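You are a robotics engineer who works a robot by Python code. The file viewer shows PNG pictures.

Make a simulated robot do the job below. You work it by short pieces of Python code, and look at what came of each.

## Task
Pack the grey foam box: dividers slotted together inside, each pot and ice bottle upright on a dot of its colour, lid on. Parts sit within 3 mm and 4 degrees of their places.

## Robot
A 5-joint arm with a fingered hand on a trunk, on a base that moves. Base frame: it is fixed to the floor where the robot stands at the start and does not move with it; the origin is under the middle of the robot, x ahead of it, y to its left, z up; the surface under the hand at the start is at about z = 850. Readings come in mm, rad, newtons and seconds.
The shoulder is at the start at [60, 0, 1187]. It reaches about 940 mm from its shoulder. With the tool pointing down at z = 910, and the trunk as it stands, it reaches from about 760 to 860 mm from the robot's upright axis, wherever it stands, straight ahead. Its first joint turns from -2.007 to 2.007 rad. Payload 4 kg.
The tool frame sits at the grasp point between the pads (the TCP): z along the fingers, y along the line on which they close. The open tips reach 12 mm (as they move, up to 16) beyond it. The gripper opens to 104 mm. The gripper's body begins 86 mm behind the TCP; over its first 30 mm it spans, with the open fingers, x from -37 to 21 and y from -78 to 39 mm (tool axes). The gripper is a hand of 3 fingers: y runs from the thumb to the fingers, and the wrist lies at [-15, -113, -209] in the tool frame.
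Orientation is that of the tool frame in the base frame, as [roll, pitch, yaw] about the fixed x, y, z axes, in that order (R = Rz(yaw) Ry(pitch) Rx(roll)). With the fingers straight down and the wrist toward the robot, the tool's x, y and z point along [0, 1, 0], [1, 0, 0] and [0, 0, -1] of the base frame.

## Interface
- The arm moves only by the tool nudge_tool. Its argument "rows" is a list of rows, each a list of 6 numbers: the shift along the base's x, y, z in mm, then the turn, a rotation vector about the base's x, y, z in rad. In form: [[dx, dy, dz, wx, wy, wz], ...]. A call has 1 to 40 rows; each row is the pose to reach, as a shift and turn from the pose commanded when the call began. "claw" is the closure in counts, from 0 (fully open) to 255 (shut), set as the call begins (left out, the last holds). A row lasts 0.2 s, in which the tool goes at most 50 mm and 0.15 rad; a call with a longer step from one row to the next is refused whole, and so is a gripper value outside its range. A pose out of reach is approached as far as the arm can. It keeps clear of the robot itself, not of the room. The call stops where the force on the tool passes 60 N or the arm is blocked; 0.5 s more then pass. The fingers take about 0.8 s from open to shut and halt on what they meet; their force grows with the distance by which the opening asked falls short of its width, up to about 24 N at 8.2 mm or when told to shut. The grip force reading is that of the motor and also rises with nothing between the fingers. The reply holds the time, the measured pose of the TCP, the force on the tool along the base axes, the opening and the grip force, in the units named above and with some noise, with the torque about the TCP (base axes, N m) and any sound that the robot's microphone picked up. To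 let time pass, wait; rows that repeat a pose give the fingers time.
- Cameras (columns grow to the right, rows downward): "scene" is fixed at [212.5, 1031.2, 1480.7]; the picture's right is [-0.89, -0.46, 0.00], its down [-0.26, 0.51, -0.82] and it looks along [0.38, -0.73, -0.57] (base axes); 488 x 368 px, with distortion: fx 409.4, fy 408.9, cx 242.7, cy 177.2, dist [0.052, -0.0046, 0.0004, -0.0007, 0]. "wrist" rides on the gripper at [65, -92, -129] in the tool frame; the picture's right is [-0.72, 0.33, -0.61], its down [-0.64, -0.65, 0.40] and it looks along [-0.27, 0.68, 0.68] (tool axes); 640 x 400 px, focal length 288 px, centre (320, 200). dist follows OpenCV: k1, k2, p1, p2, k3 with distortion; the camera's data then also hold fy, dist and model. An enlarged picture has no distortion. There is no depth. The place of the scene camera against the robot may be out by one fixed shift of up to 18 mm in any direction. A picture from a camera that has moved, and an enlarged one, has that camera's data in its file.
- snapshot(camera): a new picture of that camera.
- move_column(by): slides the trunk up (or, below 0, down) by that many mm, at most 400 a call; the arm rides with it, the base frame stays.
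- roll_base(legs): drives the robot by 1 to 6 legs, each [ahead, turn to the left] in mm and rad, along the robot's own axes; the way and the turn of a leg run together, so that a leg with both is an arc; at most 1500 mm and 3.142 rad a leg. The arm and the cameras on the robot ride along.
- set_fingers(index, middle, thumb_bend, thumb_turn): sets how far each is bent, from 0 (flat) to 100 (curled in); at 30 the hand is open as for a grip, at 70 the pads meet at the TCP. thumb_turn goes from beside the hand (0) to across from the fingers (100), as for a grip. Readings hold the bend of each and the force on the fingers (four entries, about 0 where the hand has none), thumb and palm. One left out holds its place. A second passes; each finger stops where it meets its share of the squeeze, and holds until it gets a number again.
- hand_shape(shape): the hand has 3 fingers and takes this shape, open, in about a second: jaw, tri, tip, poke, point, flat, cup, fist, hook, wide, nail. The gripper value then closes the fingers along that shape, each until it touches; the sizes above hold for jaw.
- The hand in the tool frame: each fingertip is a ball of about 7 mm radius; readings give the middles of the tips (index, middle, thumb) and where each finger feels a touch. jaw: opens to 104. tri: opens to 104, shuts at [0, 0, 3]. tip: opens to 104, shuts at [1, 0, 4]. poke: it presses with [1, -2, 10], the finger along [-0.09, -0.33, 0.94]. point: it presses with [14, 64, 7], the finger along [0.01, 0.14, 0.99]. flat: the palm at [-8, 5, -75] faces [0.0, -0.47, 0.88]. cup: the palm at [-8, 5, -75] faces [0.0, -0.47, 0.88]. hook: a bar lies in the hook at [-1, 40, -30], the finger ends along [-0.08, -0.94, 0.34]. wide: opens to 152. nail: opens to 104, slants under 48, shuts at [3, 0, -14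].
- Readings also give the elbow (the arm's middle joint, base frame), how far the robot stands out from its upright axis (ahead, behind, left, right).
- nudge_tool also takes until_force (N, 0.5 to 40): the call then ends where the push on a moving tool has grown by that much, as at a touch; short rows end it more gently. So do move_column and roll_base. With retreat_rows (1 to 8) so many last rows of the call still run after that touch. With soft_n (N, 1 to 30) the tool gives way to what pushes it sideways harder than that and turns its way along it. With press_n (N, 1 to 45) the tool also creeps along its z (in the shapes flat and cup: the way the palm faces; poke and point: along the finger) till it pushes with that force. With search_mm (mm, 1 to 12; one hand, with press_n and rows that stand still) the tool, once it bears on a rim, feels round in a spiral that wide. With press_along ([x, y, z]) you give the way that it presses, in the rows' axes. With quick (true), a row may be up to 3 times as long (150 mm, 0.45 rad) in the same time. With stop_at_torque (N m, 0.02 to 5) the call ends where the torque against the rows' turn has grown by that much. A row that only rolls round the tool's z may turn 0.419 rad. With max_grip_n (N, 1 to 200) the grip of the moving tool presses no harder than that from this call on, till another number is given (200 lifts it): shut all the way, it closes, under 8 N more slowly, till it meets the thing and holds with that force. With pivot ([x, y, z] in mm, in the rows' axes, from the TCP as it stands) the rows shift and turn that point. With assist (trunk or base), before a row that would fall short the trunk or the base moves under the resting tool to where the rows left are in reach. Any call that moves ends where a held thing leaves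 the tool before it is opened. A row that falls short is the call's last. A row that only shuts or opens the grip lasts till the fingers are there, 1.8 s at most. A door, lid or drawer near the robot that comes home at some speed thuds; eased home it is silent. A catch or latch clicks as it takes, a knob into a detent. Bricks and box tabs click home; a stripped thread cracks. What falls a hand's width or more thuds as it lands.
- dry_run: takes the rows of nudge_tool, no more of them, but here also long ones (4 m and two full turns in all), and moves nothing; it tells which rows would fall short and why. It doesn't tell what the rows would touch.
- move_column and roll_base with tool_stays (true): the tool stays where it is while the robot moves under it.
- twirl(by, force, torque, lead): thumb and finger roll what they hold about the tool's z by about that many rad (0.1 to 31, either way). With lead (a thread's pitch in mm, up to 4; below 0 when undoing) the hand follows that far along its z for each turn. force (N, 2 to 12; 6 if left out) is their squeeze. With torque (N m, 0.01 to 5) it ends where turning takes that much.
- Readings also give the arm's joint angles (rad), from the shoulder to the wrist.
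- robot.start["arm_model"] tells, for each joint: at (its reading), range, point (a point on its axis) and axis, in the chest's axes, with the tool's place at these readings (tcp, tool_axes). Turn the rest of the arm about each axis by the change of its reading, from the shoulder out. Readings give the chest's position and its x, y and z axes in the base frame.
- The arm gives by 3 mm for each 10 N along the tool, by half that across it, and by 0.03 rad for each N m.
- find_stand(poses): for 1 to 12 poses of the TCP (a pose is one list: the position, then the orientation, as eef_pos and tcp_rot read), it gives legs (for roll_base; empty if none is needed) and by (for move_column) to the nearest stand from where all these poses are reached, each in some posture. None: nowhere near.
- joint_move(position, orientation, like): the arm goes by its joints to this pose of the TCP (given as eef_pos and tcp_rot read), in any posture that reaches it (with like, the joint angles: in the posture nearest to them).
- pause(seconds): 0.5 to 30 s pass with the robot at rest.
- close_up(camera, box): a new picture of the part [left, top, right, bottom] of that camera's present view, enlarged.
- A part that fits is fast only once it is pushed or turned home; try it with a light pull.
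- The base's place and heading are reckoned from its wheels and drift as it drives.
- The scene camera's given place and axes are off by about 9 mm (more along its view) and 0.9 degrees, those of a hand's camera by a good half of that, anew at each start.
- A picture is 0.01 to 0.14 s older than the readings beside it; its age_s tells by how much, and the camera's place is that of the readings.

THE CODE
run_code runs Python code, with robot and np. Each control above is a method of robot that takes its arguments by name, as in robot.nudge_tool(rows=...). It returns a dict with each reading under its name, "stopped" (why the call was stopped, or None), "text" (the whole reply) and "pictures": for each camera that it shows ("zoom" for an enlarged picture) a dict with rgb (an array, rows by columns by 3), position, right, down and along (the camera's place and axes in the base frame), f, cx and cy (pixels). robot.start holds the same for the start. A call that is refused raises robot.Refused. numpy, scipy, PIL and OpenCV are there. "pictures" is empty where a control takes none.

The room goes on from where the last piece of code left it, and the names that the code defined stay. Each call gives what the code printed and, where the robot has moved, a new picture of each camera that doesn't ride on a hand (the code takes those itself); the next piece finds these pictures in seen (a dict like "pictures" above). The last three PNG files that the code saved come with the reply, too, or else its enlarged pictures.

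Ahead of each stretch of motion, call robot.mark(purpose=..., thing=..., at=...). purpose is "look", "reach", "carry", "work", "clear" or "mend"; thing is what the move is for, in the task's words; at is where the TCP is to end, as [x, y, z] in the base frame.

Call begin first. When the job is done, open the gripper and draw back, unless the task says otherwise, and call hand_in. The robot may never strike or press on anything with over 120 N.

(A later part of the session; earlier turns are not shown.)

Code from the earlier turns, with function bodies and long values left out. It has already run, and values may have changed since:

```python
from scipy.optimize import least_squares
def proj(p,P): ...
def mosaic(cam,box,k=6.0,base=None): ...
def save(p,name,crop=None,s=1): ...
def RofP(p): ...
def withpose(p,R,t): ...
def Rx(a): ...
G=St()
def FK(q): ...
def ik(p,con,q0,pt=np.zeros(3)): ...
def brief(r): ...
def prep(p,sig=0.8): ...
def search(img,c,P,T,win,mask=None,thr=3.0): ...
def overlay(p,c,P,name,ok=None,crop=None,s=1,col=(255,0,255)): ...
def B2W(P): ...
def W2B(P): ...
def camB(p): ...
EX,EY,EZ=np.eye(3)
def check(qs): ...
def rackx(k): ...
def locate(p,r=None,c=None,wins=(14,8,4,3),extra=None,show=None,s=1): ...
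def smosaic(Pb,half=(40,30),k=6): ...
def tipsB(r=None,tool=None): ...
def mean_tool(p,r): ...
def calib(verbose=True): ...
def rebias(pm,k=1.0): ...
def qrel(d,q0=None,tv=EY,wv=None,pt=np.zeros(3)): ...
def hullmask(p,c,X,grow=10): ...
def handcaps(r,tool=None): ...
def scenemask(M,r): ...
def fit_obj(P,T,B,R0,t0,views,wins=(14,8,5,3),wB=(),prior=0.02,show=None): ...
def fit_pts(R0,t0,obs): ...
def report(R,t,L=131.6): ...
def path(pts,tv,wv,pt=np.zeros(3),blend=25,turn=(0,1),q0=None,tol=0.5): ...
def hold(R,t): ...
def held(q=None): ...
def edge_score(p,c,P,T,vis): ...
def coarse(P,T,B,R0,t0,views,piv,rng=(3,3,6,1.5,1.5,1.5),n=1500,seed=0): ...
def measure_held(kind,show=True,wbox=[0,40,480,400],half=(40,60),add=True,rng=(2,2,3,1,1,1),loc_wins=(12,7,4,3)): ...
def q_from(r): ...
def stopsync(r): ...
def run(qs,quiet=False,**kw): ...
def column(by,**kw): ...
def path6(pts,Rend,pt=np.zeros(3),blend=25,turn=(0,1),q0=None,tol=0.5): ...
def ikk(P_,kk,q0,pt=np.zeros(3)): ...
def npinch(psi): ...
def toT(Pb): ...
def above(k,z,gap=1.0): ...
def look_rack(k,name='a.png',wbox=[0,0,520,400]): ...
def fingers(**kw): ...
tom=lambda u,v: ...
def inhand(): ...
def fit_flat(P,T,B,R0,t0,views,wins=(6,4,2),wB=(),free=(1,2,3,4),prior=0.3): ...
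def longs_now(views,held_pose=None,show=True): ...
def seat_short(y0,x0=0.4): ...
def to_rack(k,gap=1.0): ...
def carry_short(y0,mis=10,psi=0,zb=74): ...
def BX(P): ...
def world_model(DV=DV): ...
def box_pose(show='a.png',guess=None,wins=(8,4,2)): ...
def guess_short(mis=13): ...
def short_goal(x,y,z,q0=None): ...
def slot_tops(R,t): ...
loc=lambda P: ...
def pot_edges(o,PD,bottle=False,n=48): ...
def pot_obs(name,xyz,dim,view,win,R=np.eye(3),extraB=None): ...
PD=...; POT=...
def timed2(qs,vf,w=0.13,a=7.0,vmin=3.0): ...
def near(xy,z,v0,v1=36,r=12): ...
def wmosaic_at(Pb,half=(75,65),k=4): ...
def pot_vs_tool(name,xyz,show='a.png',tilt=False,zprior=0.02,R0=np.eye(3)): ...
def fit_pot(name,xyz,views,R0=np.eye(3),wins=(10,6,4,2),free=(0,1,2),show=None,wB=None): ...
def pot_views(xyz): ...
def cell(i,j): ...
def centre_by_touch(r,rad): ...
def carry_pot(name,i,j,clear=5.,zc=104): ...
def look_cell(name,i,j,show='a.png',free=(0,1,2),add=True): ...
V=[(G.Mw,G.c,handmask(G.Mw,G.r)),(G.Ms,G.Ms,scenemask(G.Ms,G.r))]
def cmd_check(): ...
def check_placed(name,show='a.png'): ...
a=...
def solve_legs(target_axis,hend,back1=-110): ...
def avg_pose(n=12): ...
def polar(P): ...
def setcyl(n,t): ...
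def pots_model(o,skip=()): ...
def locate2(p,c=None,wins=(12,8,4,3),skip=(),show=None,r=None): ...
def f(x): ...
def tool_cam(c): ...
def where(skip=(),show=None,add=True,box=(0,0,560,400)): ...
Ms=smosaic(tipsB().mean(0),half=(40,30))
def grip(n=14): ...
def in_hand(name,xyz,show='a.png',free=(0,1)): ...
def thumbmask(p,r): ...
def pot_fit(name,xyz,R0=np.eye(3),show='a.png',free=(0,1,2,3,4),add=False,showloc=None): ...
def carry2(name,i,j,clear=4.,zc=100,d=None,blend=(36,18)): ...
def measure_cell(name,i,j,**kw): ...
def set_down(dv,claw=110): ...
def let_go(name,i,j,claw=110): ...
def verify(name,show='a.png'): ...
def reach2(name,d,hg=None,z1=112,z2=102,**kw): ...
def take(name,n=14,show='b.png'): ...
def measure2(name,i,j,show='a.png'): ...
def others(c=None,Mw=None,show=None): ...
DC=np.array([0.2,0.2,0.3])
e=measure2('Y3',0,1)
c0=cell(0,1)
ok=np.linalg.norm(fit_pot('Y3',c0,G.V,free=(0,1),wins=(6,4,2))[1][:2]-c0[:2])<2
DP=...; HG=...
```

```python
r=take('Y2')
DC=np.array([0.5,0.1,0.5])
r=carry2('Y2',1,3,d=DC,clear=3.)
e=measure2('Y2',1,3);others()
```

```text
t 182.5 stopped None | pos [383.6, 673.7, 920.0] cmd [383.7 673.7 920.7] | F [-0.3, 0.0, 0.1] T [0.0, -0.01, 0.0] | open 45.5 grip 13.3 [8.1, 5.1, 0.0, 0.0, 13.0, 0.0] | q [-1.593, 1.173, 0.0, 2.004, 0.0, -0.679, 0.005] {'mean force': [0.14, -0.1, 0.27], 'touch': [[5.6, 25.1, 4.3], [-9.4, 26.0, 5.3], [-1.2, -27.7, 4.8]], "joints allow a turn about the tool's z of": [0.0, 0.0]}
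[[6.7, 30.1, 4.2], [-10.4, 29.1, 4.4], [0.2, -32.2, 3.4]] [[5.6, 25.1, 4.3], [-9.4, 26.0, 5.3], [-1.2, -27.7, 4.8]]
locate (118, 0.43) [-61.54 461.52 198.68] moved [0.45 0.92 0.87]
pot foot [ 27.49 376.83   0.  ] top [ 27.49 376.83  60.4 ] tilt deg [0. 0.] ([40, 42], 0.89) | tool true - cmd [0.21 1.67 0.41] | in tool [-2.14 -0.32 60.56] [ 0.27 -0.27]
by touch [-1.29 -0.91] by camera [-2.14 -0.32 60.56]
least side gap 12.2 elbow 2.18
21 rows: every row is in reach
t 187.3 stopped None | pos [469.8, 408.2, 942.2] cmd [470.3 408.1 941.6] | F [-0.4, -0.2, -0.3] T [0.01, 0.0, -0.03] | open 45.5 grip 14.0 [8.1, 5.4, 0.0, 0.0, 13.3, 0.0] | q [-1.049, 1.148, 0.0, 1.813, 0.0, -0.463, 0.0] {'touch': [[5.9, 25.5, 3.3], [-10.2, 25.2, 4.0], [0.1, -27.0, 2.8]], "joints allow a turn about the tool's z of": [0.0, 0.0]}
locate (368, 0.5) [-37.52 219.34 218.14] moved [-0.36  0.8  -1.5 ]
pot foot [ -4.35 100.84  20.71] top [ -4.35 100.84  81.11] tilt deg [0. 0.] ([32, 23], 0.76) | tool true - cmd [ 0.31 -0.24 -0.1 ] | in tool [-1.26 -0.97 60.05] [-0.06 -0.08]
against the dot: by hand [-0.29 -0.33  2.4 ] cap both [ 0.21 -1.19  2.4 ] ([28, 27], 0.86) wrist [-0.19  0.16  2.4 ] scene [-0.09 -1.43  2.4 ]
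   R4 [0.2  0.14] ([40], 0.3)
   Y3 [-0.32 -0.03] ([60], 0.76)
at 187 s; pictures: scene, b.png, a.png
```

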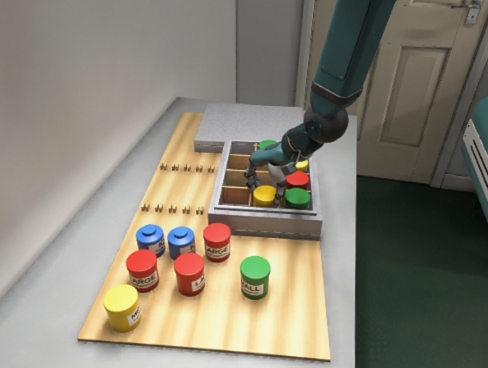

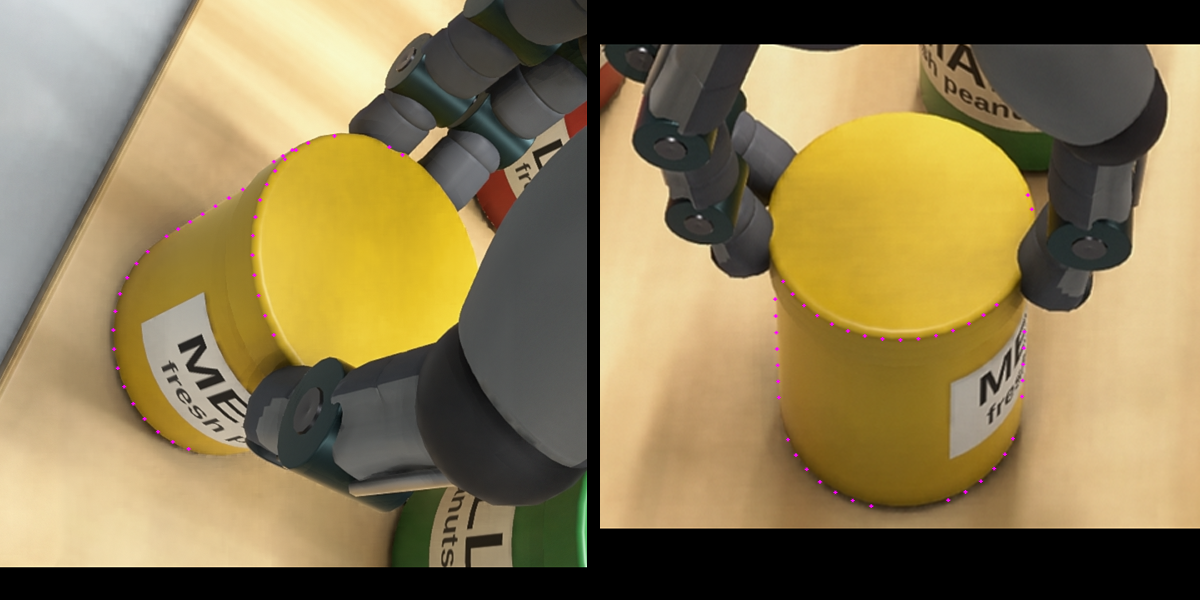

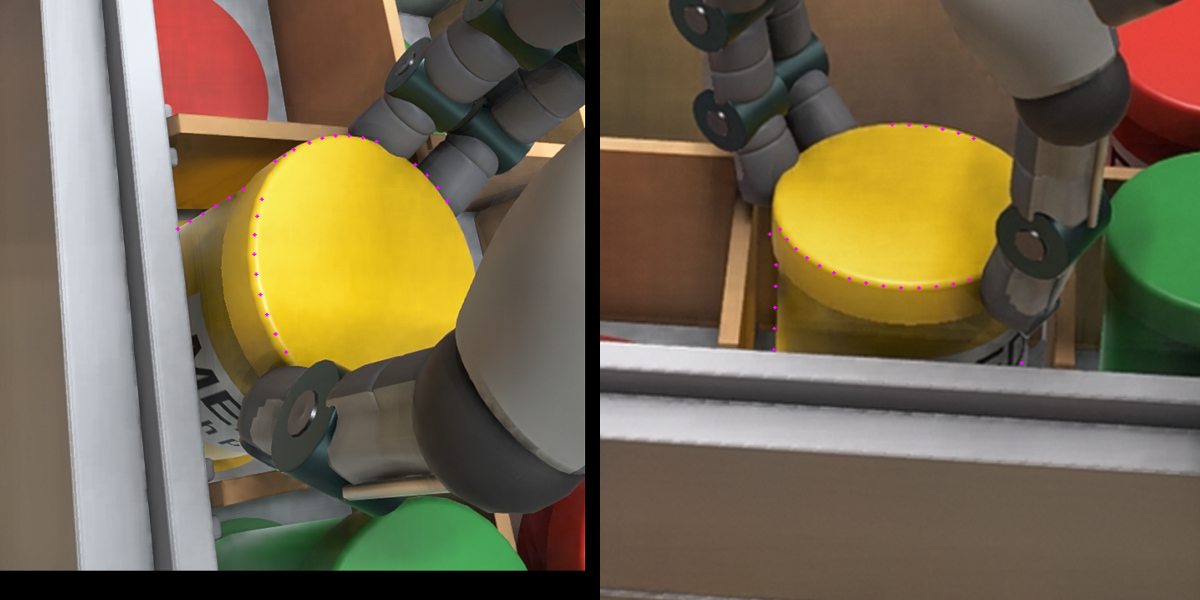

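```python
r=set_down([-e[0],-e[1]*.6,-e[2]+.2])
r=let_go('Y2',1,3,claw=112)
t_=verify('Y2',show='b.png')
c0=cell(1,3);ok=np.linalg.norm(fit_pot('Y2',c0,G.V,free=(0,1),wins=(6,4,2))[1][:2]-c0[:2])<2
if ok:
    r=reach2('B2',np.array([0,0,-.3]),hg=92.,z1=114,z2=112)
    g,d=where(show=None);print('want',POT['B2'])
    M2=mosaic('wrist',[215,170,365,320],k=5);save(M2,'a.png');G.M2=withpose(M2,RofP(G.c),G.c['position'])
```

```text
t 187.9 stopped None | pos [470.1, 407.5, 937.9] cmd [470.1 408.6 939.4] | F [-0.1, -0.1, -0.5] T [-0.05, 0.01, 0.01] | open 45.5 grip 13.7 [8.1, 5.5, 0.1, 0.0, 13.3, 0.0] | q [-1.051, 1.155, 0.0, 1.808, 0.0, -0.463, 0.002] {'touch': [[4.8, 24.6, 4.2], [-10.2, 24.5, 4.1], [0.0, -26.9, 2.7]], "joints allow a turn about the tool's z of": [0.0, 0.0]}
touch [[4.8, 24.6, 4.2], [-10.2, 24.5, 4.1], [0.0, -26.9, 2.7]]
t 188.9 stopped None | pos [470.2, 407.4, 938.4] cmd [470.1 408.6 939.4] | F [-0.2, -0.3, 0.1] T [0.02, 0.01, -0.01] | open 57.9 grip 0.1 [0.1, 0.0, 0.0, 0.1, 0.0, 0.0] | q [-1.051, 1.154, 0.0, 1.808, 0.0, -0.463, 0.0] {'mean force': [0.02, 0.12, -0.49], "joints allow a turn about the tool's z of": [0.0, 0.0]}
[[6.2, 35.9, 4.4], [-10.6, 37.1, 4.3], [0.4, -38.1, 3.4]] None
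locate (354, 0.52) [-37.17 219.37 216.36] moved [ 0.17 -0.67 -0.49]
pot foot [ -3.95 101.16  18.07] top [ -3.95 101.16  78.47] tilt deg [0. 0.] ([25, 31], 0.35) | tool true - cmd [ 0.85 -0.71  0.42] | in tool [-1.12 -1.41 61.03] [-0.04 -0.  ]
Y2 off its dot [0.12 0.74 0.27] | standing: wrist [0.25 0.48] scene [0.15 0.35]
elbow 1.86
12 rows: every row is in reach
t 191.8 stopped None | pos [572.5, 578.7, 956.6] cmd [572.7 578.1 957.1] | F [-1.6, 0.4, -0.6] T [-0.01, 0.01, 0.0] | open 58.0 grip 0.1 [0.1, 0.0, 0.0, 0.0, 0.1, 0.0] | q [-1.356, 1.218, 0.0, 1.482, 0.0, -0.204, 0.007] {"joints allow a turn about the tool's z of": [0.0, 0.0]}
locate (386, 0.42) [ 90.4  314.85 233.61] moved [-0.22 -2.47 -0.62]
grasp point [159.29 212.47  92.03] minus commanded [ 0.2   0.69 -0.27] turn mrad [ 5.99 -4.08 -5.89]
want [159.09 211.79]
at 192 s; pictures: scene, b.png, a.png
```

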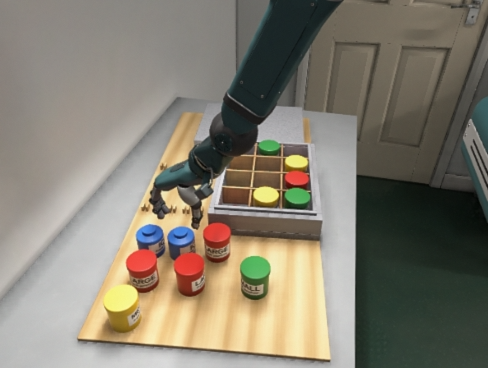

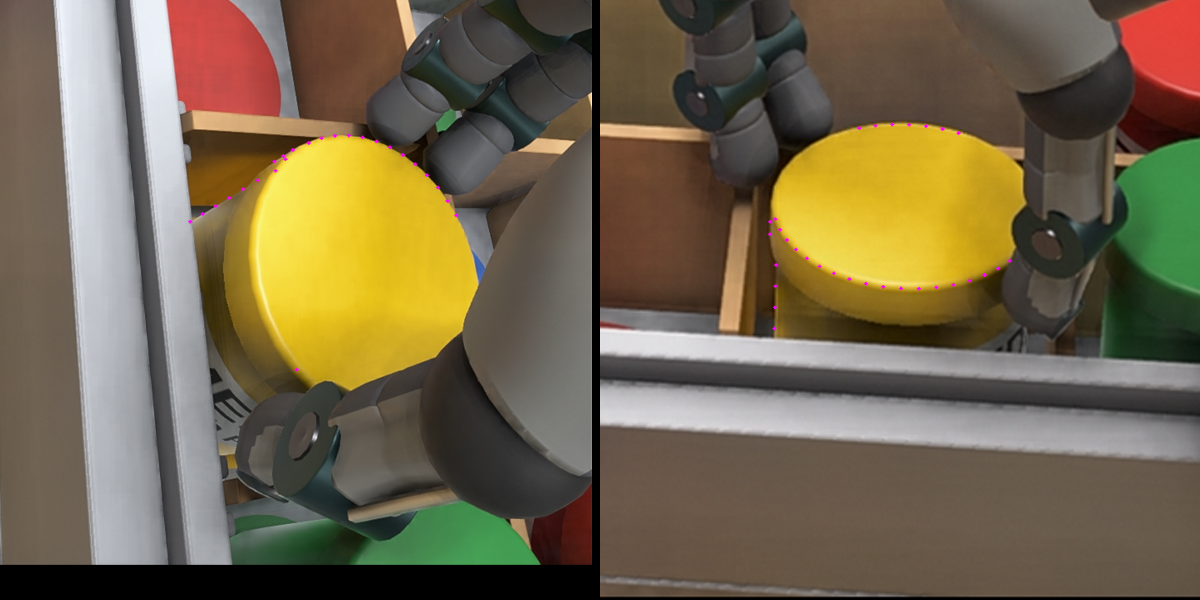

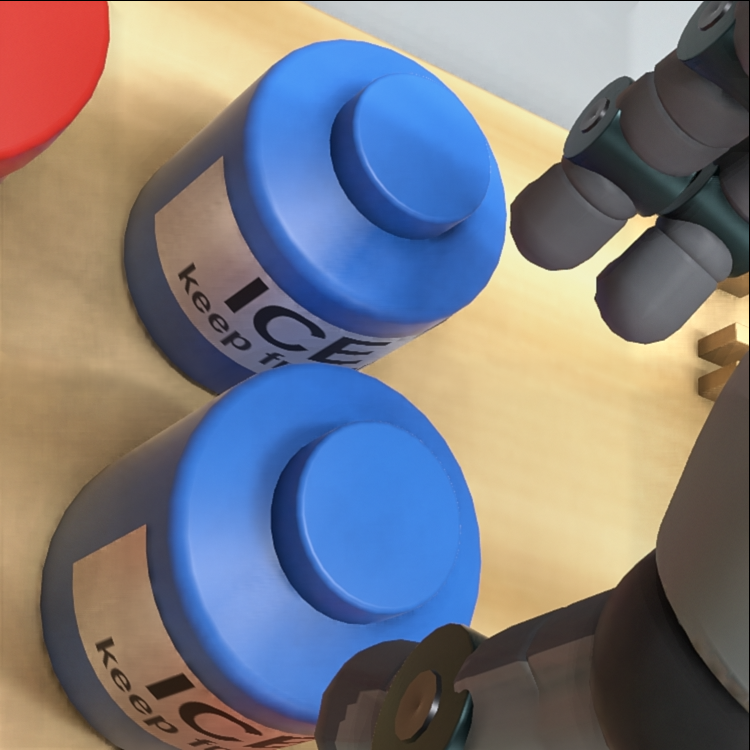

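```python
M2=G.M2;Ms=smosaic([190,211,40],half=(40,30));V=[(M2,M2,thumbmask(M2,G.r)),(Ms,Ms,scenemask(Ms,G.r))]
for n in ('B1','B2'):
    R_,t_,st=fit_pot(n,[*POT[n],0],V,free=(0,1),wins=(8,4,2));print(n,t_,st,fit_pot(n,[*POT[n],0],V[:1],free=(0,1),wins=(8,4,2))[1]);POT[n]=t_[:2]
a=np.linspace(0,2*np.pi,60,endpoint=False);circ=lambda xy,r,z:np.c_[xy[0]+r*np.cos(a),xy[1]+r*np.sin(a),0*a+z]
def circ_fit(views,xys,r0,z0,arc,wins=(8,4,3)):
    x=np.array([r0,z0],float)
    for w in wins:
        obs=[]
        for p,c,m in views:
            for xy in xys:
                a0=np.arctan2(*(c['position'][:2]-xy)[::-1]);aa=a0+np.linspace(*arc,24);U=np.c_[np.cos(aa),np.sin(aa),0*aa];T=np.c_[-np.sin(aa),np.cos(aa),0*aa]
                ok,uv,n=search(prep(p),c,U*x[0]+[*xy,x[1]],T,w,m,thr=4);obs.append((c,xy,U[ok],uv[ok],n[ok]))
        s=least_squares(lambda x:np.concatenate([((proj(c,U*x[0]+[*xy,x[1]])-uv)*n).sum(1) for c,xy,U,uv,n in obs if len(U)]),x,loss='cauchy',f_scale=1);x=s.x
    return x,np.median(np.abs(s.fun))
xys=[POT['B1'],POT['B2']]
print('cap bottom',circ_fit(V,xys,13.9,53.5,(-1.4,1.4)),'cap top',circ_fit(V,xys,13.6,60.3,(-3.1,3.1)),'shoulder',circ_fit(V,xys,26.5,48,(1.7,4.6)))
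overlay(M2,M2,np.vstack([circ(xy,r,z) for xy in xys for r,z in ((13.6,60.3),(13.9,53.5),(26.5,47.7))]),'a.png',s=1.4)
save(Ms,'b.png',s=2)
```

```text
Traceback (most recent call last):
  File "code107", line 1, in <module>
    M2=G.M2;Ms=smosaic([190,211,40],half=(40,30));V=[(M2,M2,thumbmask(M2,G.r)),(Ms,Ms,scenemask(Ms,G.r))]
                                                            ~~~~~~~~~^^^^^^^^
  File "code95", line 9, in thumbmask
    X=a+(b-a)*u;uv=proj(c,X)[0];cv2.circle(m,(int(uv[0]),int(uv[1])),int(p['f']*(r0+(r1-r0)*u)/((X-c['position'])@c['along'])*1.12),1,-1)
                                ~~~~~~~~~~^^^^^^^^^^^^^^^^^^^^^^^^^^^^^^^^^^^^^^^^^^^^^^^^^^^^^^^^^^^^^^^^^^^^^^^^^^^^^^^^^^^^^^^^^^^^^^^
cv2.error: OpenCV(4.12.0) /io/opencv/modules/imgproc/src/drawing.cpp:1912: error: (-215:Assertion failed) radius >= 0 && thickness <= MAX_THICKNESS && 0 <= shift && shift <= XY_SHIFT in function 'circle'
at 192 s; pictures: 844_zoom.png
```

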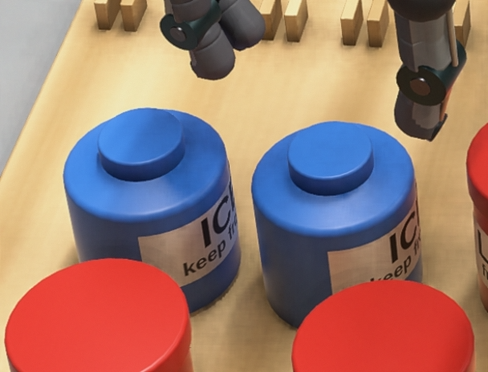

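```python
M2=mosaic('wrist',[215,170,365,320],k=5);c2=withpose(M2,RofP(G.c),G.c['position']);Ms=smosaic([190,211,40],half=(40,30));V=[(M2,c2,thumbmask(M2,G.r)),(Ms,Ms,scenemask(Ms,G.r))]
for n in ('B1','B2'):
    R_,t_,st=fit_pot(n,[*POT[n],0],V,free=(0,1),wins=(8,4,2));print(n,t_,st,fit_pot(n,[*POT[n],0],V[:1],free=(0,1),wins=(8,4,2))[1]);POT[n]=t_[:2]
a=np.linspace(0,2*np.pi,60,endpoint=False);circ=lambda xy,r,z:np.c_[xy[0]+r*np.cos(a),xy[1]+r*np.sin(a),0*a+z]
def circ_fit(views,xys,r0,z0,arc,wins=(8,4,3)):
    x=np.array([r0,z0],float)
    for w in wins:
        obs=[]
        for p,c,m in views:
            for xy in xys:
                a0=np.arctan2(*(c['position'][:2]-xy)[::-1]);aa=a0+np.linspace(*arc,24);U=np.c_[np.cos(aa),np.sin(aa),0*aa];T=np.c_[-np.sin(aa),np.cos(aa),0*aa]
                ok,uv,n=search(prep(p),c,U*x[0]+[*xy,x[1]],T,w,m,thr=4);obs.append((c,xy,U[ok],uv[ok],n[ok]))
        s=least_squares(lambda x:np.concatenate([((proj(c,U*x[0]+[*xy,x[1]])-uv)*n).sum(1) for c,xy,U,uv,n in obs if len(U)]),x,loss='cauchy',f_scale=1);x=s.x
    return x,np.median(np.abs(s.fun))
xys=[POT['B1'],POT['B2']]
print('cap bottom',circ_fit(V,xys,13.9,53.5,(-1.4,1.4)),'cap top',circ_fit(V,xys,13.6,60.3,(-3.1,3.1)),'shoulder',circ_fit(V,xys,26.5,48,(1.7,4.6)))
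overlay(M2,c2,np.vstack([circ(xy,r,z) for xy in xys for r,z in ((13.6,60.3),(13.9,53.5),(26.5,47.7))]),'a.png',s=1.4)
```

```text
B1 [222.51 211.01   0.  ] ([86, 89], 0.55) [222.11 211.22   0.  ]
B2 [159.04 211.64   0.  ] ([70, 83], 0.41) [159.01 211.66   0.  ]
cap bottom (array([13.78, 52.72]), np.float64(0.2562794920004162)) cap top (array([13.61, 60.09]), np.float64(0.5197602232558775)) shoulder (array([26.33, 48.04]), np.float64(0.23647027687859073))
at 192 s; pictures: a.png
```

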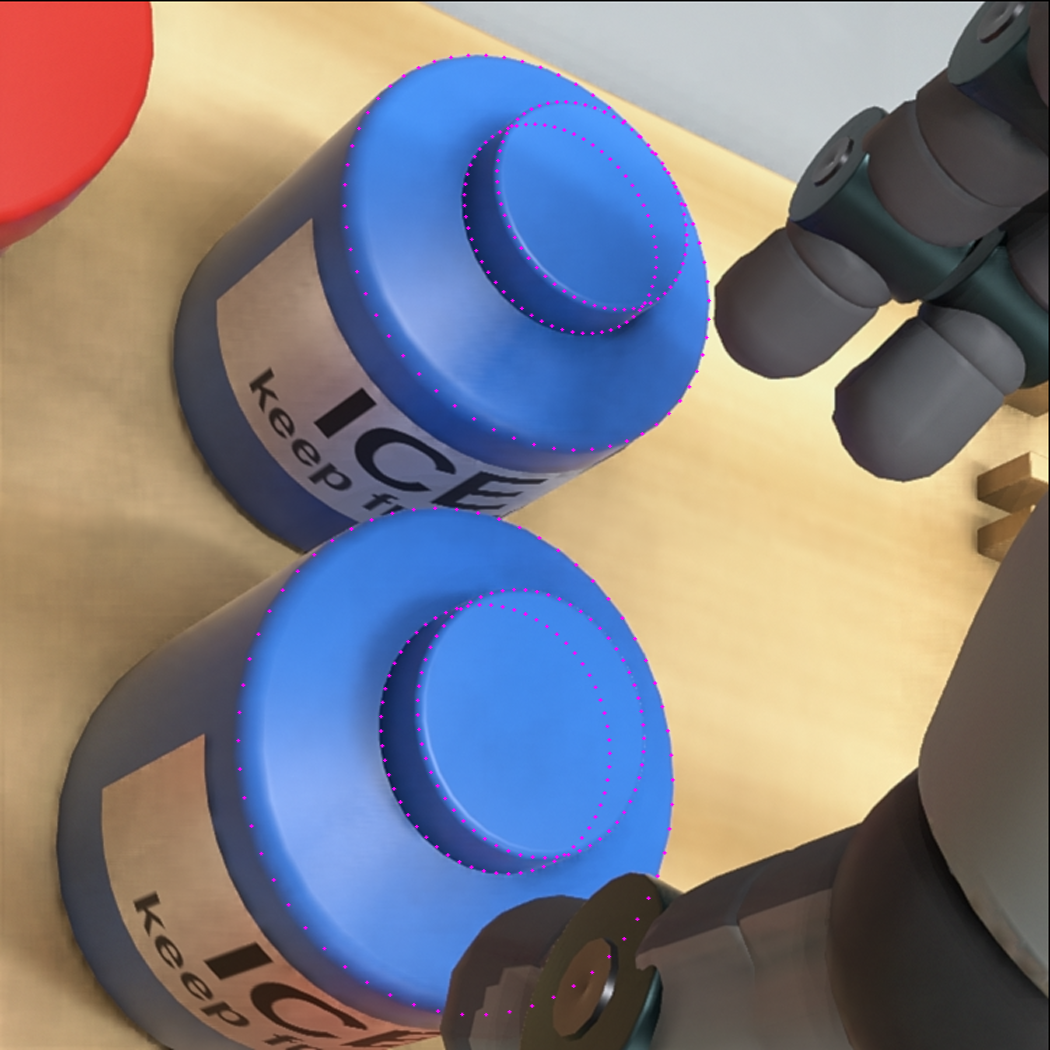

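```python
GPb=np.array([-2.,1,3.7])
def down_bottle(name,d,zend=56.):
    t=np.array([*POT[name],0])-d
    robot.mark(purpose='reach',thing='ice bottle',at=list(map(float,B2W(t+[0,0,61]))))
    z0=W2B(G.p+G.R@GPb)[2]+d[2];zs=list(np.linspace(z0,66,int(np.ceil((z0-66)/5))+1)[1:])+[63,61,59.8,58.7,57.8,56.9,56.]
    p0=W2B(G.p+G.R@GPb);qs=[];q=G.q
    for k,z in enumerate([z for z in zs if z>=zend]):
        u=min(1,(k+1)/3);xy=p0[:2]+(t[:2]-p0[:2])*u;q=ik(B2W([*xy,z-d[2]]),[(EZ,-EZ)],q,GPb)[0];qs.append(q)
    if check(qs): r=run(qs,claw=177,until_force=1.6)
    print(r['fingertips'],r.get('touch'));return r
r=down_bottle('B2',np.array([.2,.5,-.3]))
g,d=where(show=None,add=False);print('want',POT['B2'])
M2=mosaic('wrist',[245,190,385,330],k=5);save(M2,'a.png');Ms=smosaic([*POT['B2'],50],half=(40,30));save(Ms,'b.png',s=2)
```

```text
13 rows: every row is in reach
TEXT time: 195.2 | eef_pos: [572.9, 577.1, 921.5] | tcp_rot: [3.138, -0.003, 1.632] | force: [1.6, -0.9, -0.1] | torque: [-0.03, -0.02, -0.03] | opening: 31.4 | gripper_force: 0.1 | shape: jaw | bend: [58.0, 58.0, 58.0, 100.0] | finger forces: [0.0, 0.8, 0.0, 0.0, 0.1, 0.1] | fingertips: [[6.2, 23.5, 5.1], [-10.1, 23.5, 3.4
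t 195.2 stopped stopped in row 13: the force on the tool changed by as much as was asked; the commanded pose now lies on the row's line, as far along as the tool got | pos [572.9, 577.1, 921.5] cmd [572.5 576.9 922.4] | F [1.6, -0.9, -0.1] T [-0.03, -0.02, -0.03] | open 31.4 grip 0.1 [0.0, 0.8, 0.0, 0.0, 0.1, 0.1] | q [-1.356, 1.312, 0.0, 1.407, 0.0, -0.225, 0.007] {'touch': [None, [-6.3, 22.4, 12.2], None], "joints allow a turn about the tool's z of": [0.0, 0.0], 'stopped in row 13': "the force on the tool changed by as much as was asked; the commanded pose now lies on the row's line, as far along as the tool got"}
[[6.2, 23.5, 5.1], [-10.1, 23.5, 3.4], [0.0, -23.7, 2.2]] [None, [-6.3, 22.4, 12.2], None]
locate (300, 0.49) [ 90.33 314.27 198.88] moved [-0.9  -0.07 -1.89]
grasp point [159.33 211.6   57.57] minus commanded [ 0.94  0.74 -0.35] turn mrad [ 0.83 -2.7   1.11]
want [159.04 211.64]
at 195 s; pictures: scene, a.png, b.png
```

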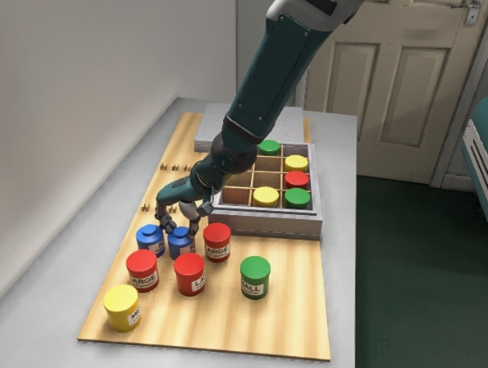

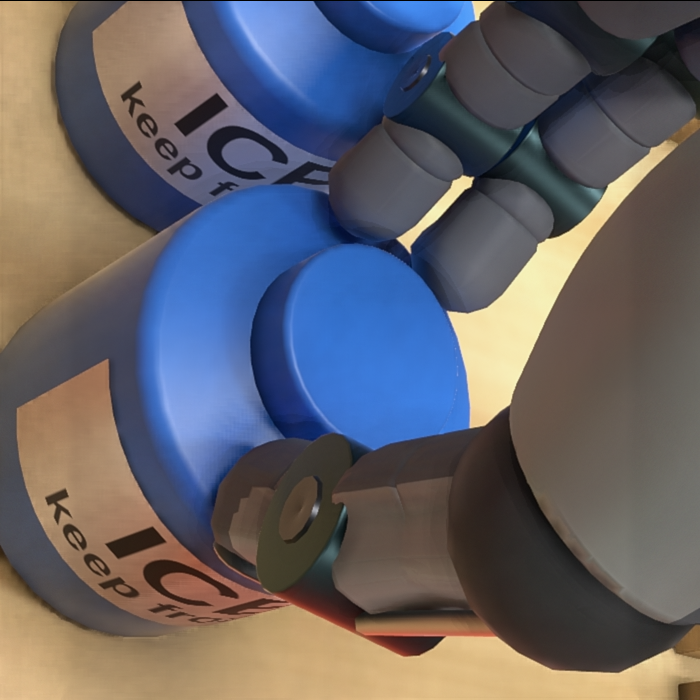

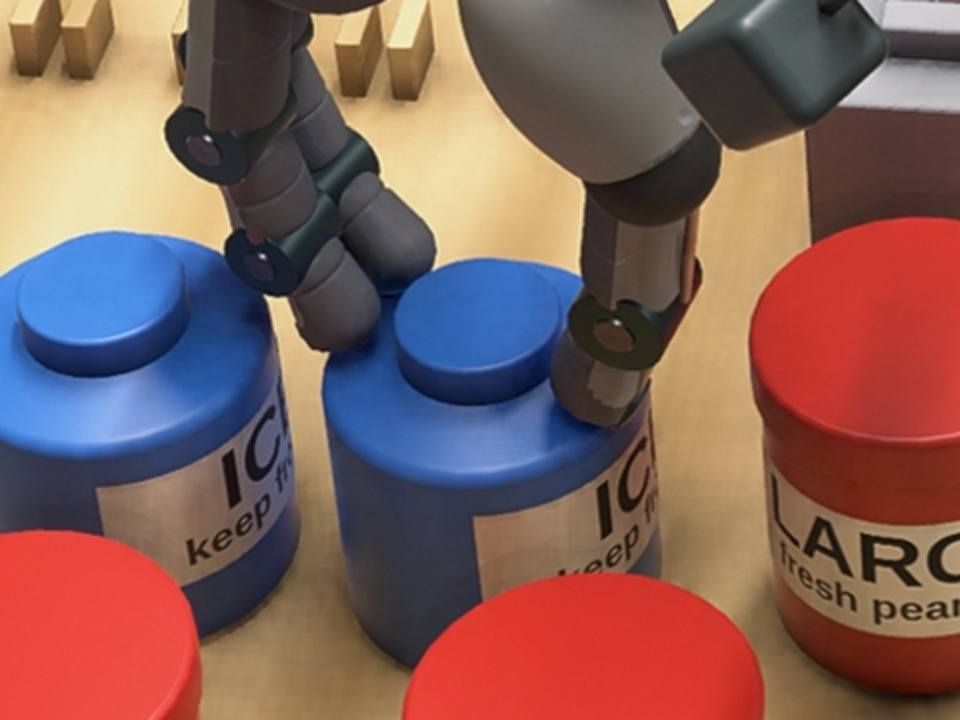

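```python
ecmd=cmd_check()
r=grip(16)
R_,t_=pot_fit('B2',[*POT['B2'],0],free=(0,1,2,3,4),show='a.png')
```

```text
every row is in reach | commanded minus mine [-1.32  1.56 -0.54]
t 196.1 stopped None | pos [573.8, 578.8, 924.4] cmd [572.5 576.9 922.4] | F [1.5, -0.3, 3.5] T [-0.03, -0.09, 0.0] | open 19.1 grip 0.1 [0.0, 4.8, 0.0, 0.0, 1.9, 0.0] | q [-1.356, 1.309, 0.0, 1.408, 0.0, -0.227, 0.005] {'mean force': [0.68, -0.16, 1.96], 'touch': [None, [-7.2, 12.0, 11.9], [0.3, -19.3, 3.1]], "joints allow a turn about the tool's z of": [0.0, 0.0]}
[[5.9, 12.4, 4.2], [-10.8, 13.7, 5.7], [0.7, -25.1, 3.7]] [None, [-7.2, 12.0, 11.9], [0.3, -19.3, 3.1]]
locate (276, 0.44) [ 90.49 314.25 199.96] moved [-0.15 -0.57 -1.48]
pot foot [158.71 210.28  -0.38] top [158.56 211.87  60.  ] tilt deg [-0.14  1.5 ] ([19, 26], 0.46) | tool true - cmd [1.63 0.57 1.11] | in tool [-2.9  -1.27 63.35] [ 1.68 -0.26]
at 196 s; pictures: scene, a.png
```

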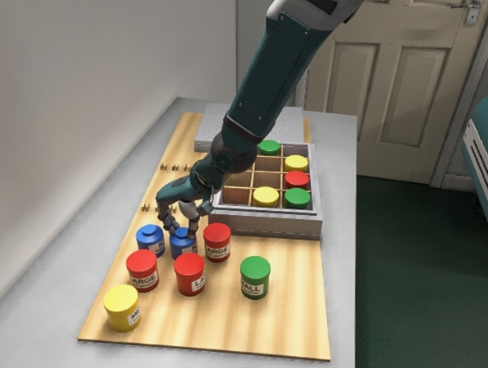

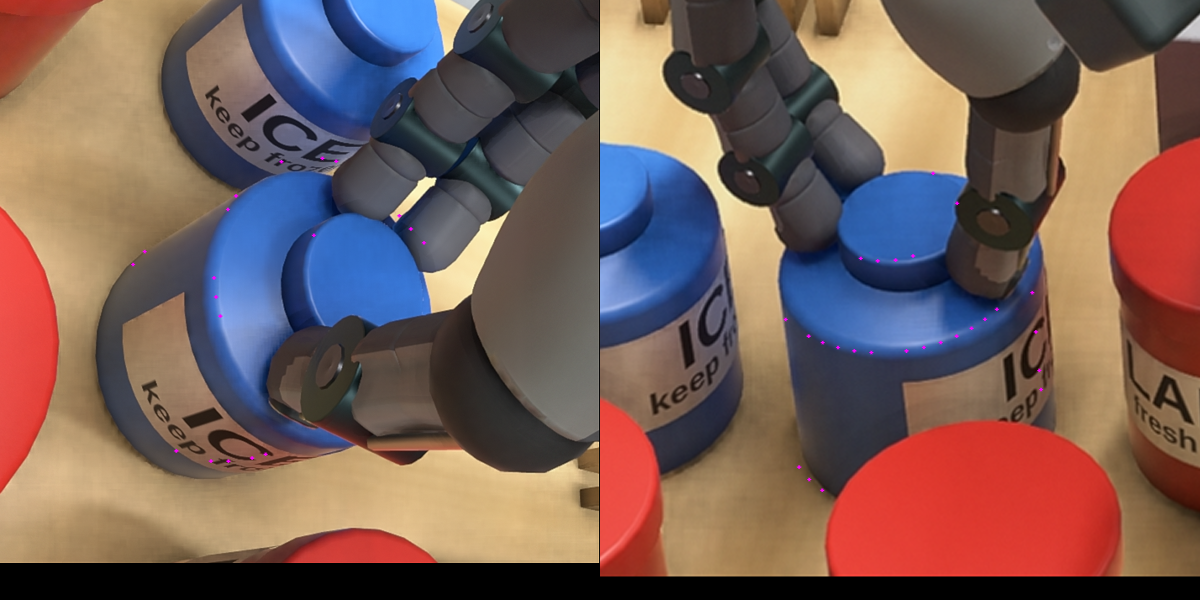

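```python
r=robot.pause(seconds=0.5);G.r=r;G.log.append(r);brief(r);print(r['fingertips'],r['bend'])
p_,Rt=G.true;guess=p_+Rt@np.array([-1.5,-6,0]);guess[2]=0
R_,t_=pot_fit('B2',guess,free=(0,1,2,3,4),show='a.png')
```

```text
t 196.6 stopped None | pos [574.5, 577.2, 924.2] cmd [572.5 576.9 922.4] | F [1.0, 0.8, 3.5] T [-0.04, -0.09, 0.03] | open 19.0 grip 12.0 [0.0, 6.9, 0.0, 0.0, 3.5, 0.1] | q [-1.354, 1.307, 0.0, 1.41, 0.0, -0.229, 0.005] {'mean force': [1.23, -0.3, 4.45], 'touch': [None, [-6.8, 7.1, 10.8], [0.3, -20.2, 4.0]]}
[[6.6, 15.2, 3.7], [-11.4, 9.3, 4.0], [0.4, -25.8, 3.8]] [64.0, 68.0, 58.0, 100.0]
locate (280, 0.45) [ 90.49 313.93 200.69] moved [ 0.37  0.19 -0.43]
pot foot [153.43 214.07  -0.08] top [153.41 214.34  60.32] tilt deg [-0.01  0.25] ([56, 52], 0.38) | tool true - cmd [1.83 0.09 2.06] | in tool [-0.81 -8.09 63.95] [0.52 0.41]
at 197 s; pictures: scene, a.png
```

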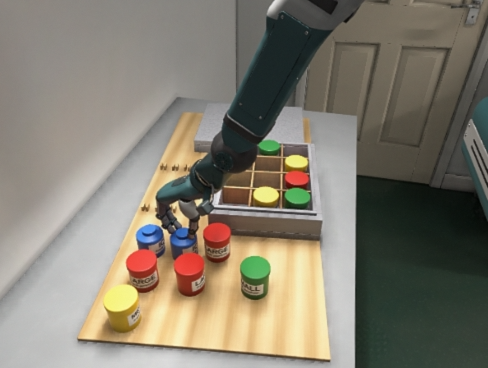

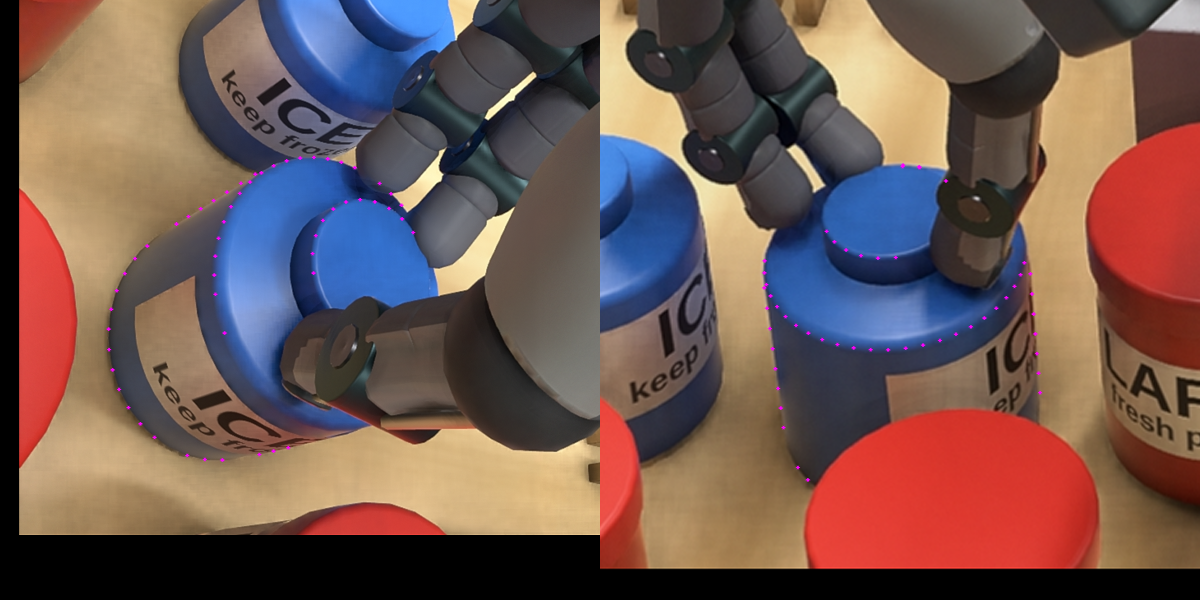

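```python
def fixcmd():
    e=cmd_check();G.q=ik(G.p+e,[(EZ,-EZ)],G.q)[0];G.p,G.R=FK(G.q)
fixcmd();cmd_check()
POT['B2']=t_[:2];setcyl('B2',[*t_[:2],0])
robot.mark(purpose='reach',thing='ice bottle',at=list(map(float,G.p+[0,0,1.6])))
q1=qrel([0,0,1.6],tv=EZ,wv=-EZ);r=run([q1]*5,claw=255,max_grip_n=14);print(r['fingertips'],r['bend'])
R_,t_=pot_fit('B2',[*POT['B2'],0],free=(0,1,2,3,4),show='a.png')
```

```text
every row is in reach | commanded minus mine [-0.82  0.9  -0.26]
every row is in reach | commanded minus mine [-0.01  0.02 -0.01]
t 197.9 stopped None | pos [571.8, 577.5, 925.7] cmd [571.7 577.8 923.8] | F [0.8, 0.3, 3.9] T [-0.03, -0.09, 0.01] | open 15.0 grip 14.4 [6.4, 11.9, 0.0, 0.0, 13.8, 0.1] | q [-1.354, 1.304, 0.0, 1.414, 0.0, -0.223, 0.002] {'mean force': [0.19, 0.38, 3.02], 'touch': [[4.5, 8.8, 3.9], [-7.8, 7.5, 7.6], [1.1, -16.8, 4.6]], "joints allow a turn about the tool's z of": [0.0, 0.0]}
[[5.9, 12.2, 2.9], [-12.8, 10.2, 4.3], [1.8, -21.8, 2.4]] [67.0, 67.0, 60.0, 100.0]
locate (281, 0.45) [ 89.85 314.03 201.46] moved [-1.06 -0.91 -1.06]
pot foot [154.18 214.99   0.04] top [155.18 213.32  60.41] tilt deg [ 0.95 -1.58] ([56, 51], 0.5) | tool true - cmd [ 1.21 -0.87  1.27] | in tool [ 0.67 -6.46 64.42] [-0.99  1.73]
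at 198 s; pictures: scene, a.png
```

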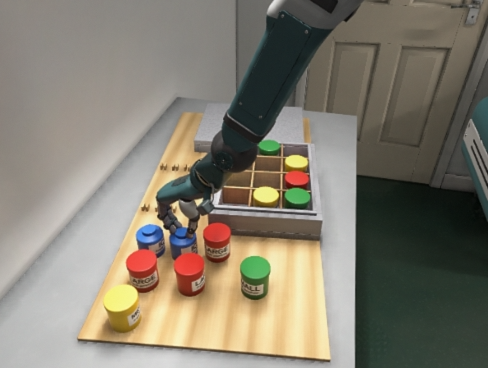

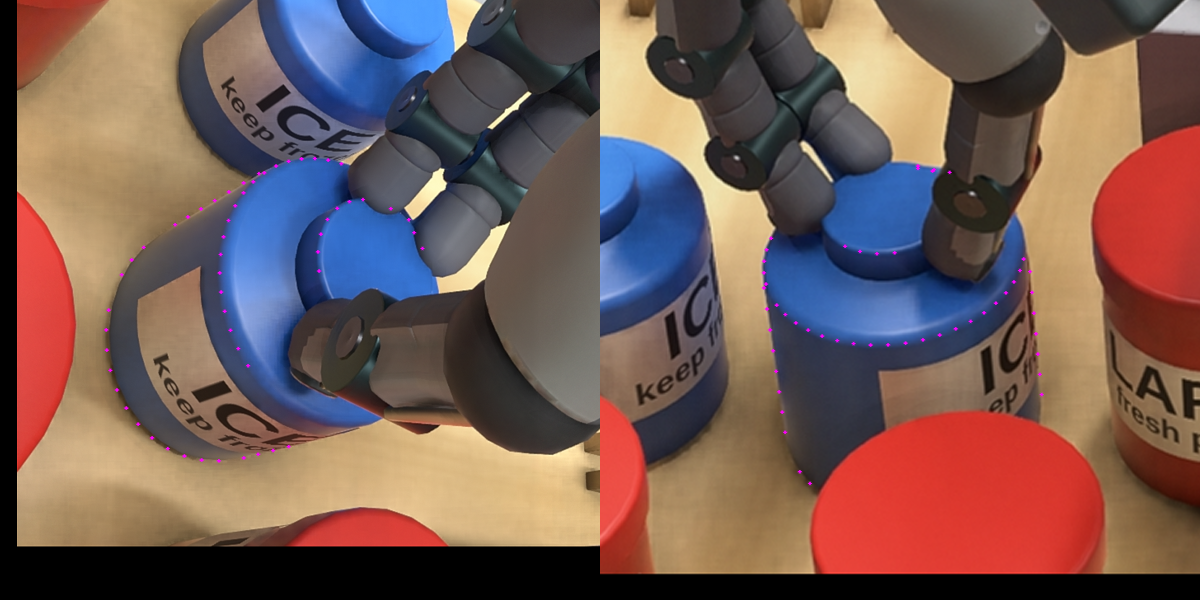

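```python
robot.mark(purpose='carry',thing='ice bottle',at=list(map(float,B2W(cell(1,2))+[0,0,64.4])))
qs=[qrel([0,0,z],tv=EZ,wv=-EZ) for z in (2,5,8,10,10,10,10)]
r=run(qs);print(r['fingertips'],r['bend'])
R_,t_=pot_fit('B2',t_+[0,0,8],R0=np.eye(3),free=(0,1,2,3,4),show='a.png')
```

```text
t 199.4 stopped None | pos [571.5, 577.8, 931.7] cmd [571.7 577.8 933.8] | F [0.8, -0.6, -1.8] T [0.0, -0.02, -0.01] | open 14.6 grip 13.9 [6.7, 6.4, 0.0, 0.0, 13.2, 0.0] | q [-1.356, 1.281, 0.0, 1.433, 0.0, -0.216, 0.003] {'mean force': [0.29, 0.27, -1.28], 'touch': [[5.2, 7.6, 4.9], [-8.9, 6.2, 4.5], [0.9, -16.6, 3.4]], "joints allow a turn about the tool's z of": [0.0, 0.0]}
[[6.0, 12.6, 3.8], [-11.6, 12.0, 5.6], [1.8, -21.8, 2.4]] [66.0, 66.0, 60.0, 100.0]
locate (299, 0.42) [ 89.79 314.78 209.79] moved [ 0.64 -0.51 -0.72]
pot foot [151.1  215.85   8.38] top [154.59 214.58  68.66] tilt deg [ 3.31 -1.21] ([55, 51], 0.3) | tool true - cmd [ 0.57  0.27 -0.92] | in tool [-0.54 -8.34 63.84] [0.27 3.52]
at 199 s; pictures: scene, a.png
```

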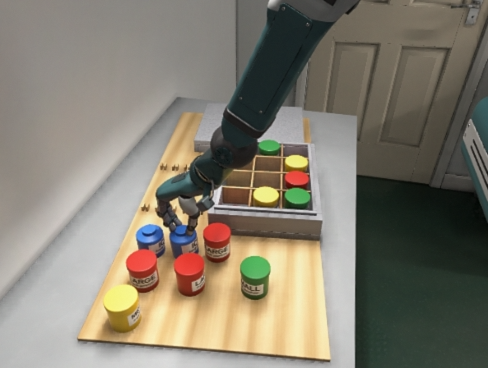

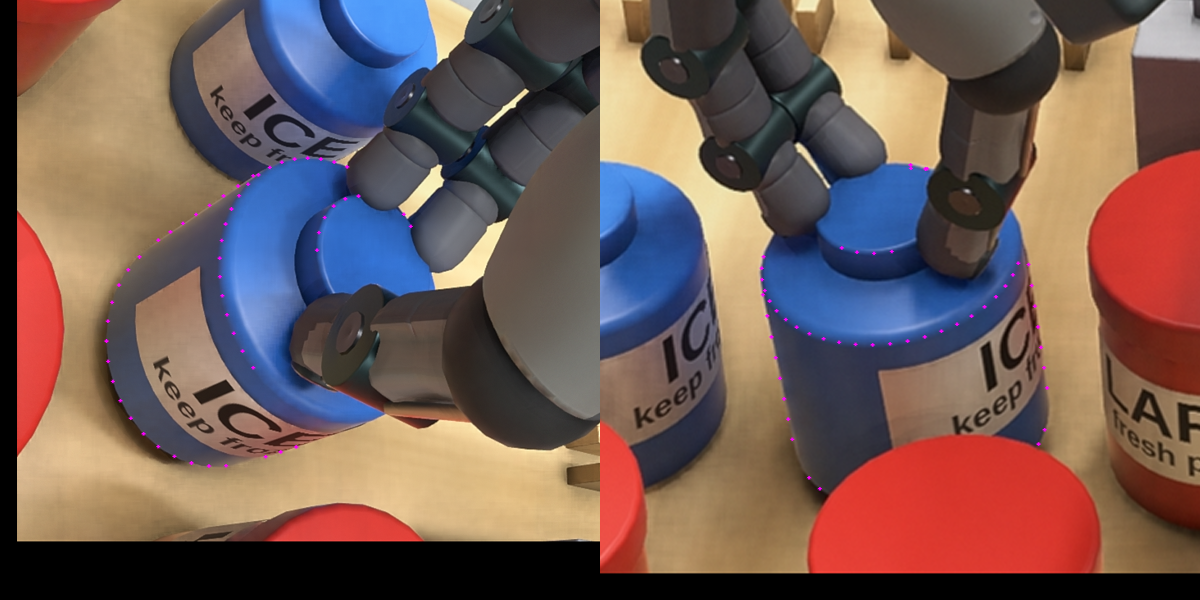

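```python
r=robot.pause(seconds=2);G.r=r;G.log.append(r);brief(r);print(r['fingertips'],r['bend'])
R_,t_=pot_fit('B2',t_,R0=R_,free=(0,1,2,3,4),show='a.png')
```

```text
t 201.4 stopped None | pos [571.8, 577.8, 932.0] cmd [571.7 577.8 933.8] | F [0.0, 0.1, -0.6] T [-0.01, -0.03, -0.02] | open 15.3 grip 14.3 [7.2, 7.3, 0.0, 0.0, 13.8, 0.0] | q [-1.356, 1.281, 0.0, 1.433, 0.0, -0.216, 0.003] {'mean force': [0.12, 0.01, -1.32], 'touch': [[3.9, 7.8, 4.6], [-8.8, 7.0, 5.1], [1.0, -16.5, 4.2]]}
[[6.4, 11.2, 2.8], [-12.1, 10.2, 4.6], [1.8, -21.8, 2.4]] [67.0, 67.0, 60.0, 100.0]
locate (301, 0.43) [ 90.11 314.68 210.14] moved [ 0.78 -0.52 -0.56]
pot foot [151.78 215.49   8.43] top [154.74 214.41  68.75] tilt deg [ 2.81 -1.02] ([57, 49], 0.33) | tool true - cmd [ 0.85  0.22 -0.62] | in tool [-0.71 -7.82 64.09] [0.27 2.97]
at 201 s; pictures: scene, a.png
```

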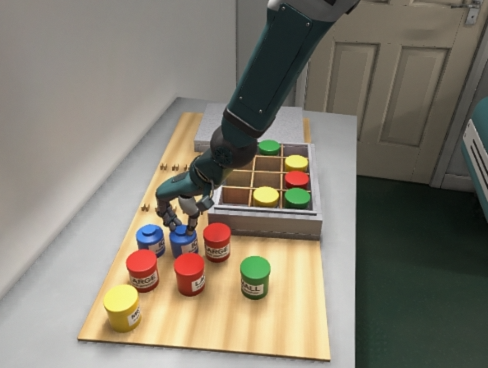

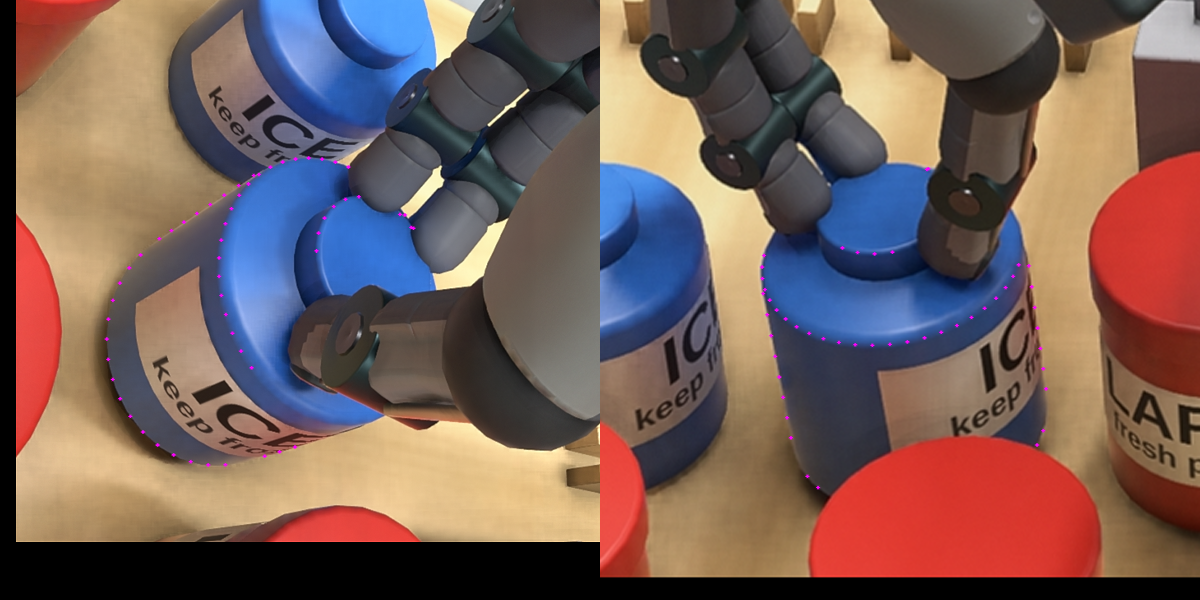

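```python
G.oR=Rx(np.radians(2.7))@np.diag([1.,-1,-1]);print(G.oR[:,2]);G.ot=np.array([-.9,-7.6,64.1])
r=carry2('B2',1,2,d=np.array([.5,0,-.5]),clear=4.,blend=(26,18))
R0,t0=held();R_,t_=pot_fit('B2',t0+[.5,0,-.5],free=(0,1,3,4),add=False);c=cell(1,2)
p_,Rt=G.true;print('by hand',p_+Rt@G.ot/G.sc-c,'foot',t_-c,'top',t_+R_[:,2]*60.4-c);others()
```

```text
[ 0.    0.05 -1.  ]
least side gap 10.0 elbow 1.81
20 rows: every row is in reach
t 205.9 stopped None | pos [503.3, 346.4, 946.7] cmd [502.3 344.2 947.4] | F [-0.5, -0.5, -0.3] T [-0.01, 0.03, -0.02] | open 14.6 grip 13.4 [6.1, 7.7, 0.0, 0.0, 13.5, 0.0] | q [-0.958, 1.185, 0.0, 1.679, 0.0, -0.414, 0.005] {'touch': [[4.7, 7.8, 4.5], [-8.8, 7.1, 4.4], [0.1, -17.0, 4.1]], "joints allow a turn about the tool's z of": [0.0, 0.0]}
locate (363, 0.34) [-28.46 157.04 219.15] moved [-0.25  0.53 -1.2 ]
pot foot [-5.64 34.07 21.84] top [-3.6  35.26 82.2 ] tilt deg [1.94 1.12] ([39, 39], 0.3) | tool true - cmd [ 0.57  1.96 -0.54] | in tool [-3.11 -8.16 63.99] [2.38 3.15]
by hand [0.11 2.3  3.97] foot [-1.8   1.1   4.04] top [ 0.24  2.28 64.4 ]
   G1 [ 0.37 -1.03] ([26], 0.46)
   R4 [ 0.38 -0.14] ([32], 0.45)
   Y3 [-0.51 -0.37] ([48], 0.61)
   Y2 [-0.13  1.21] ([74], 1.04)
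at 206 s; pictures: scene, a.png
```

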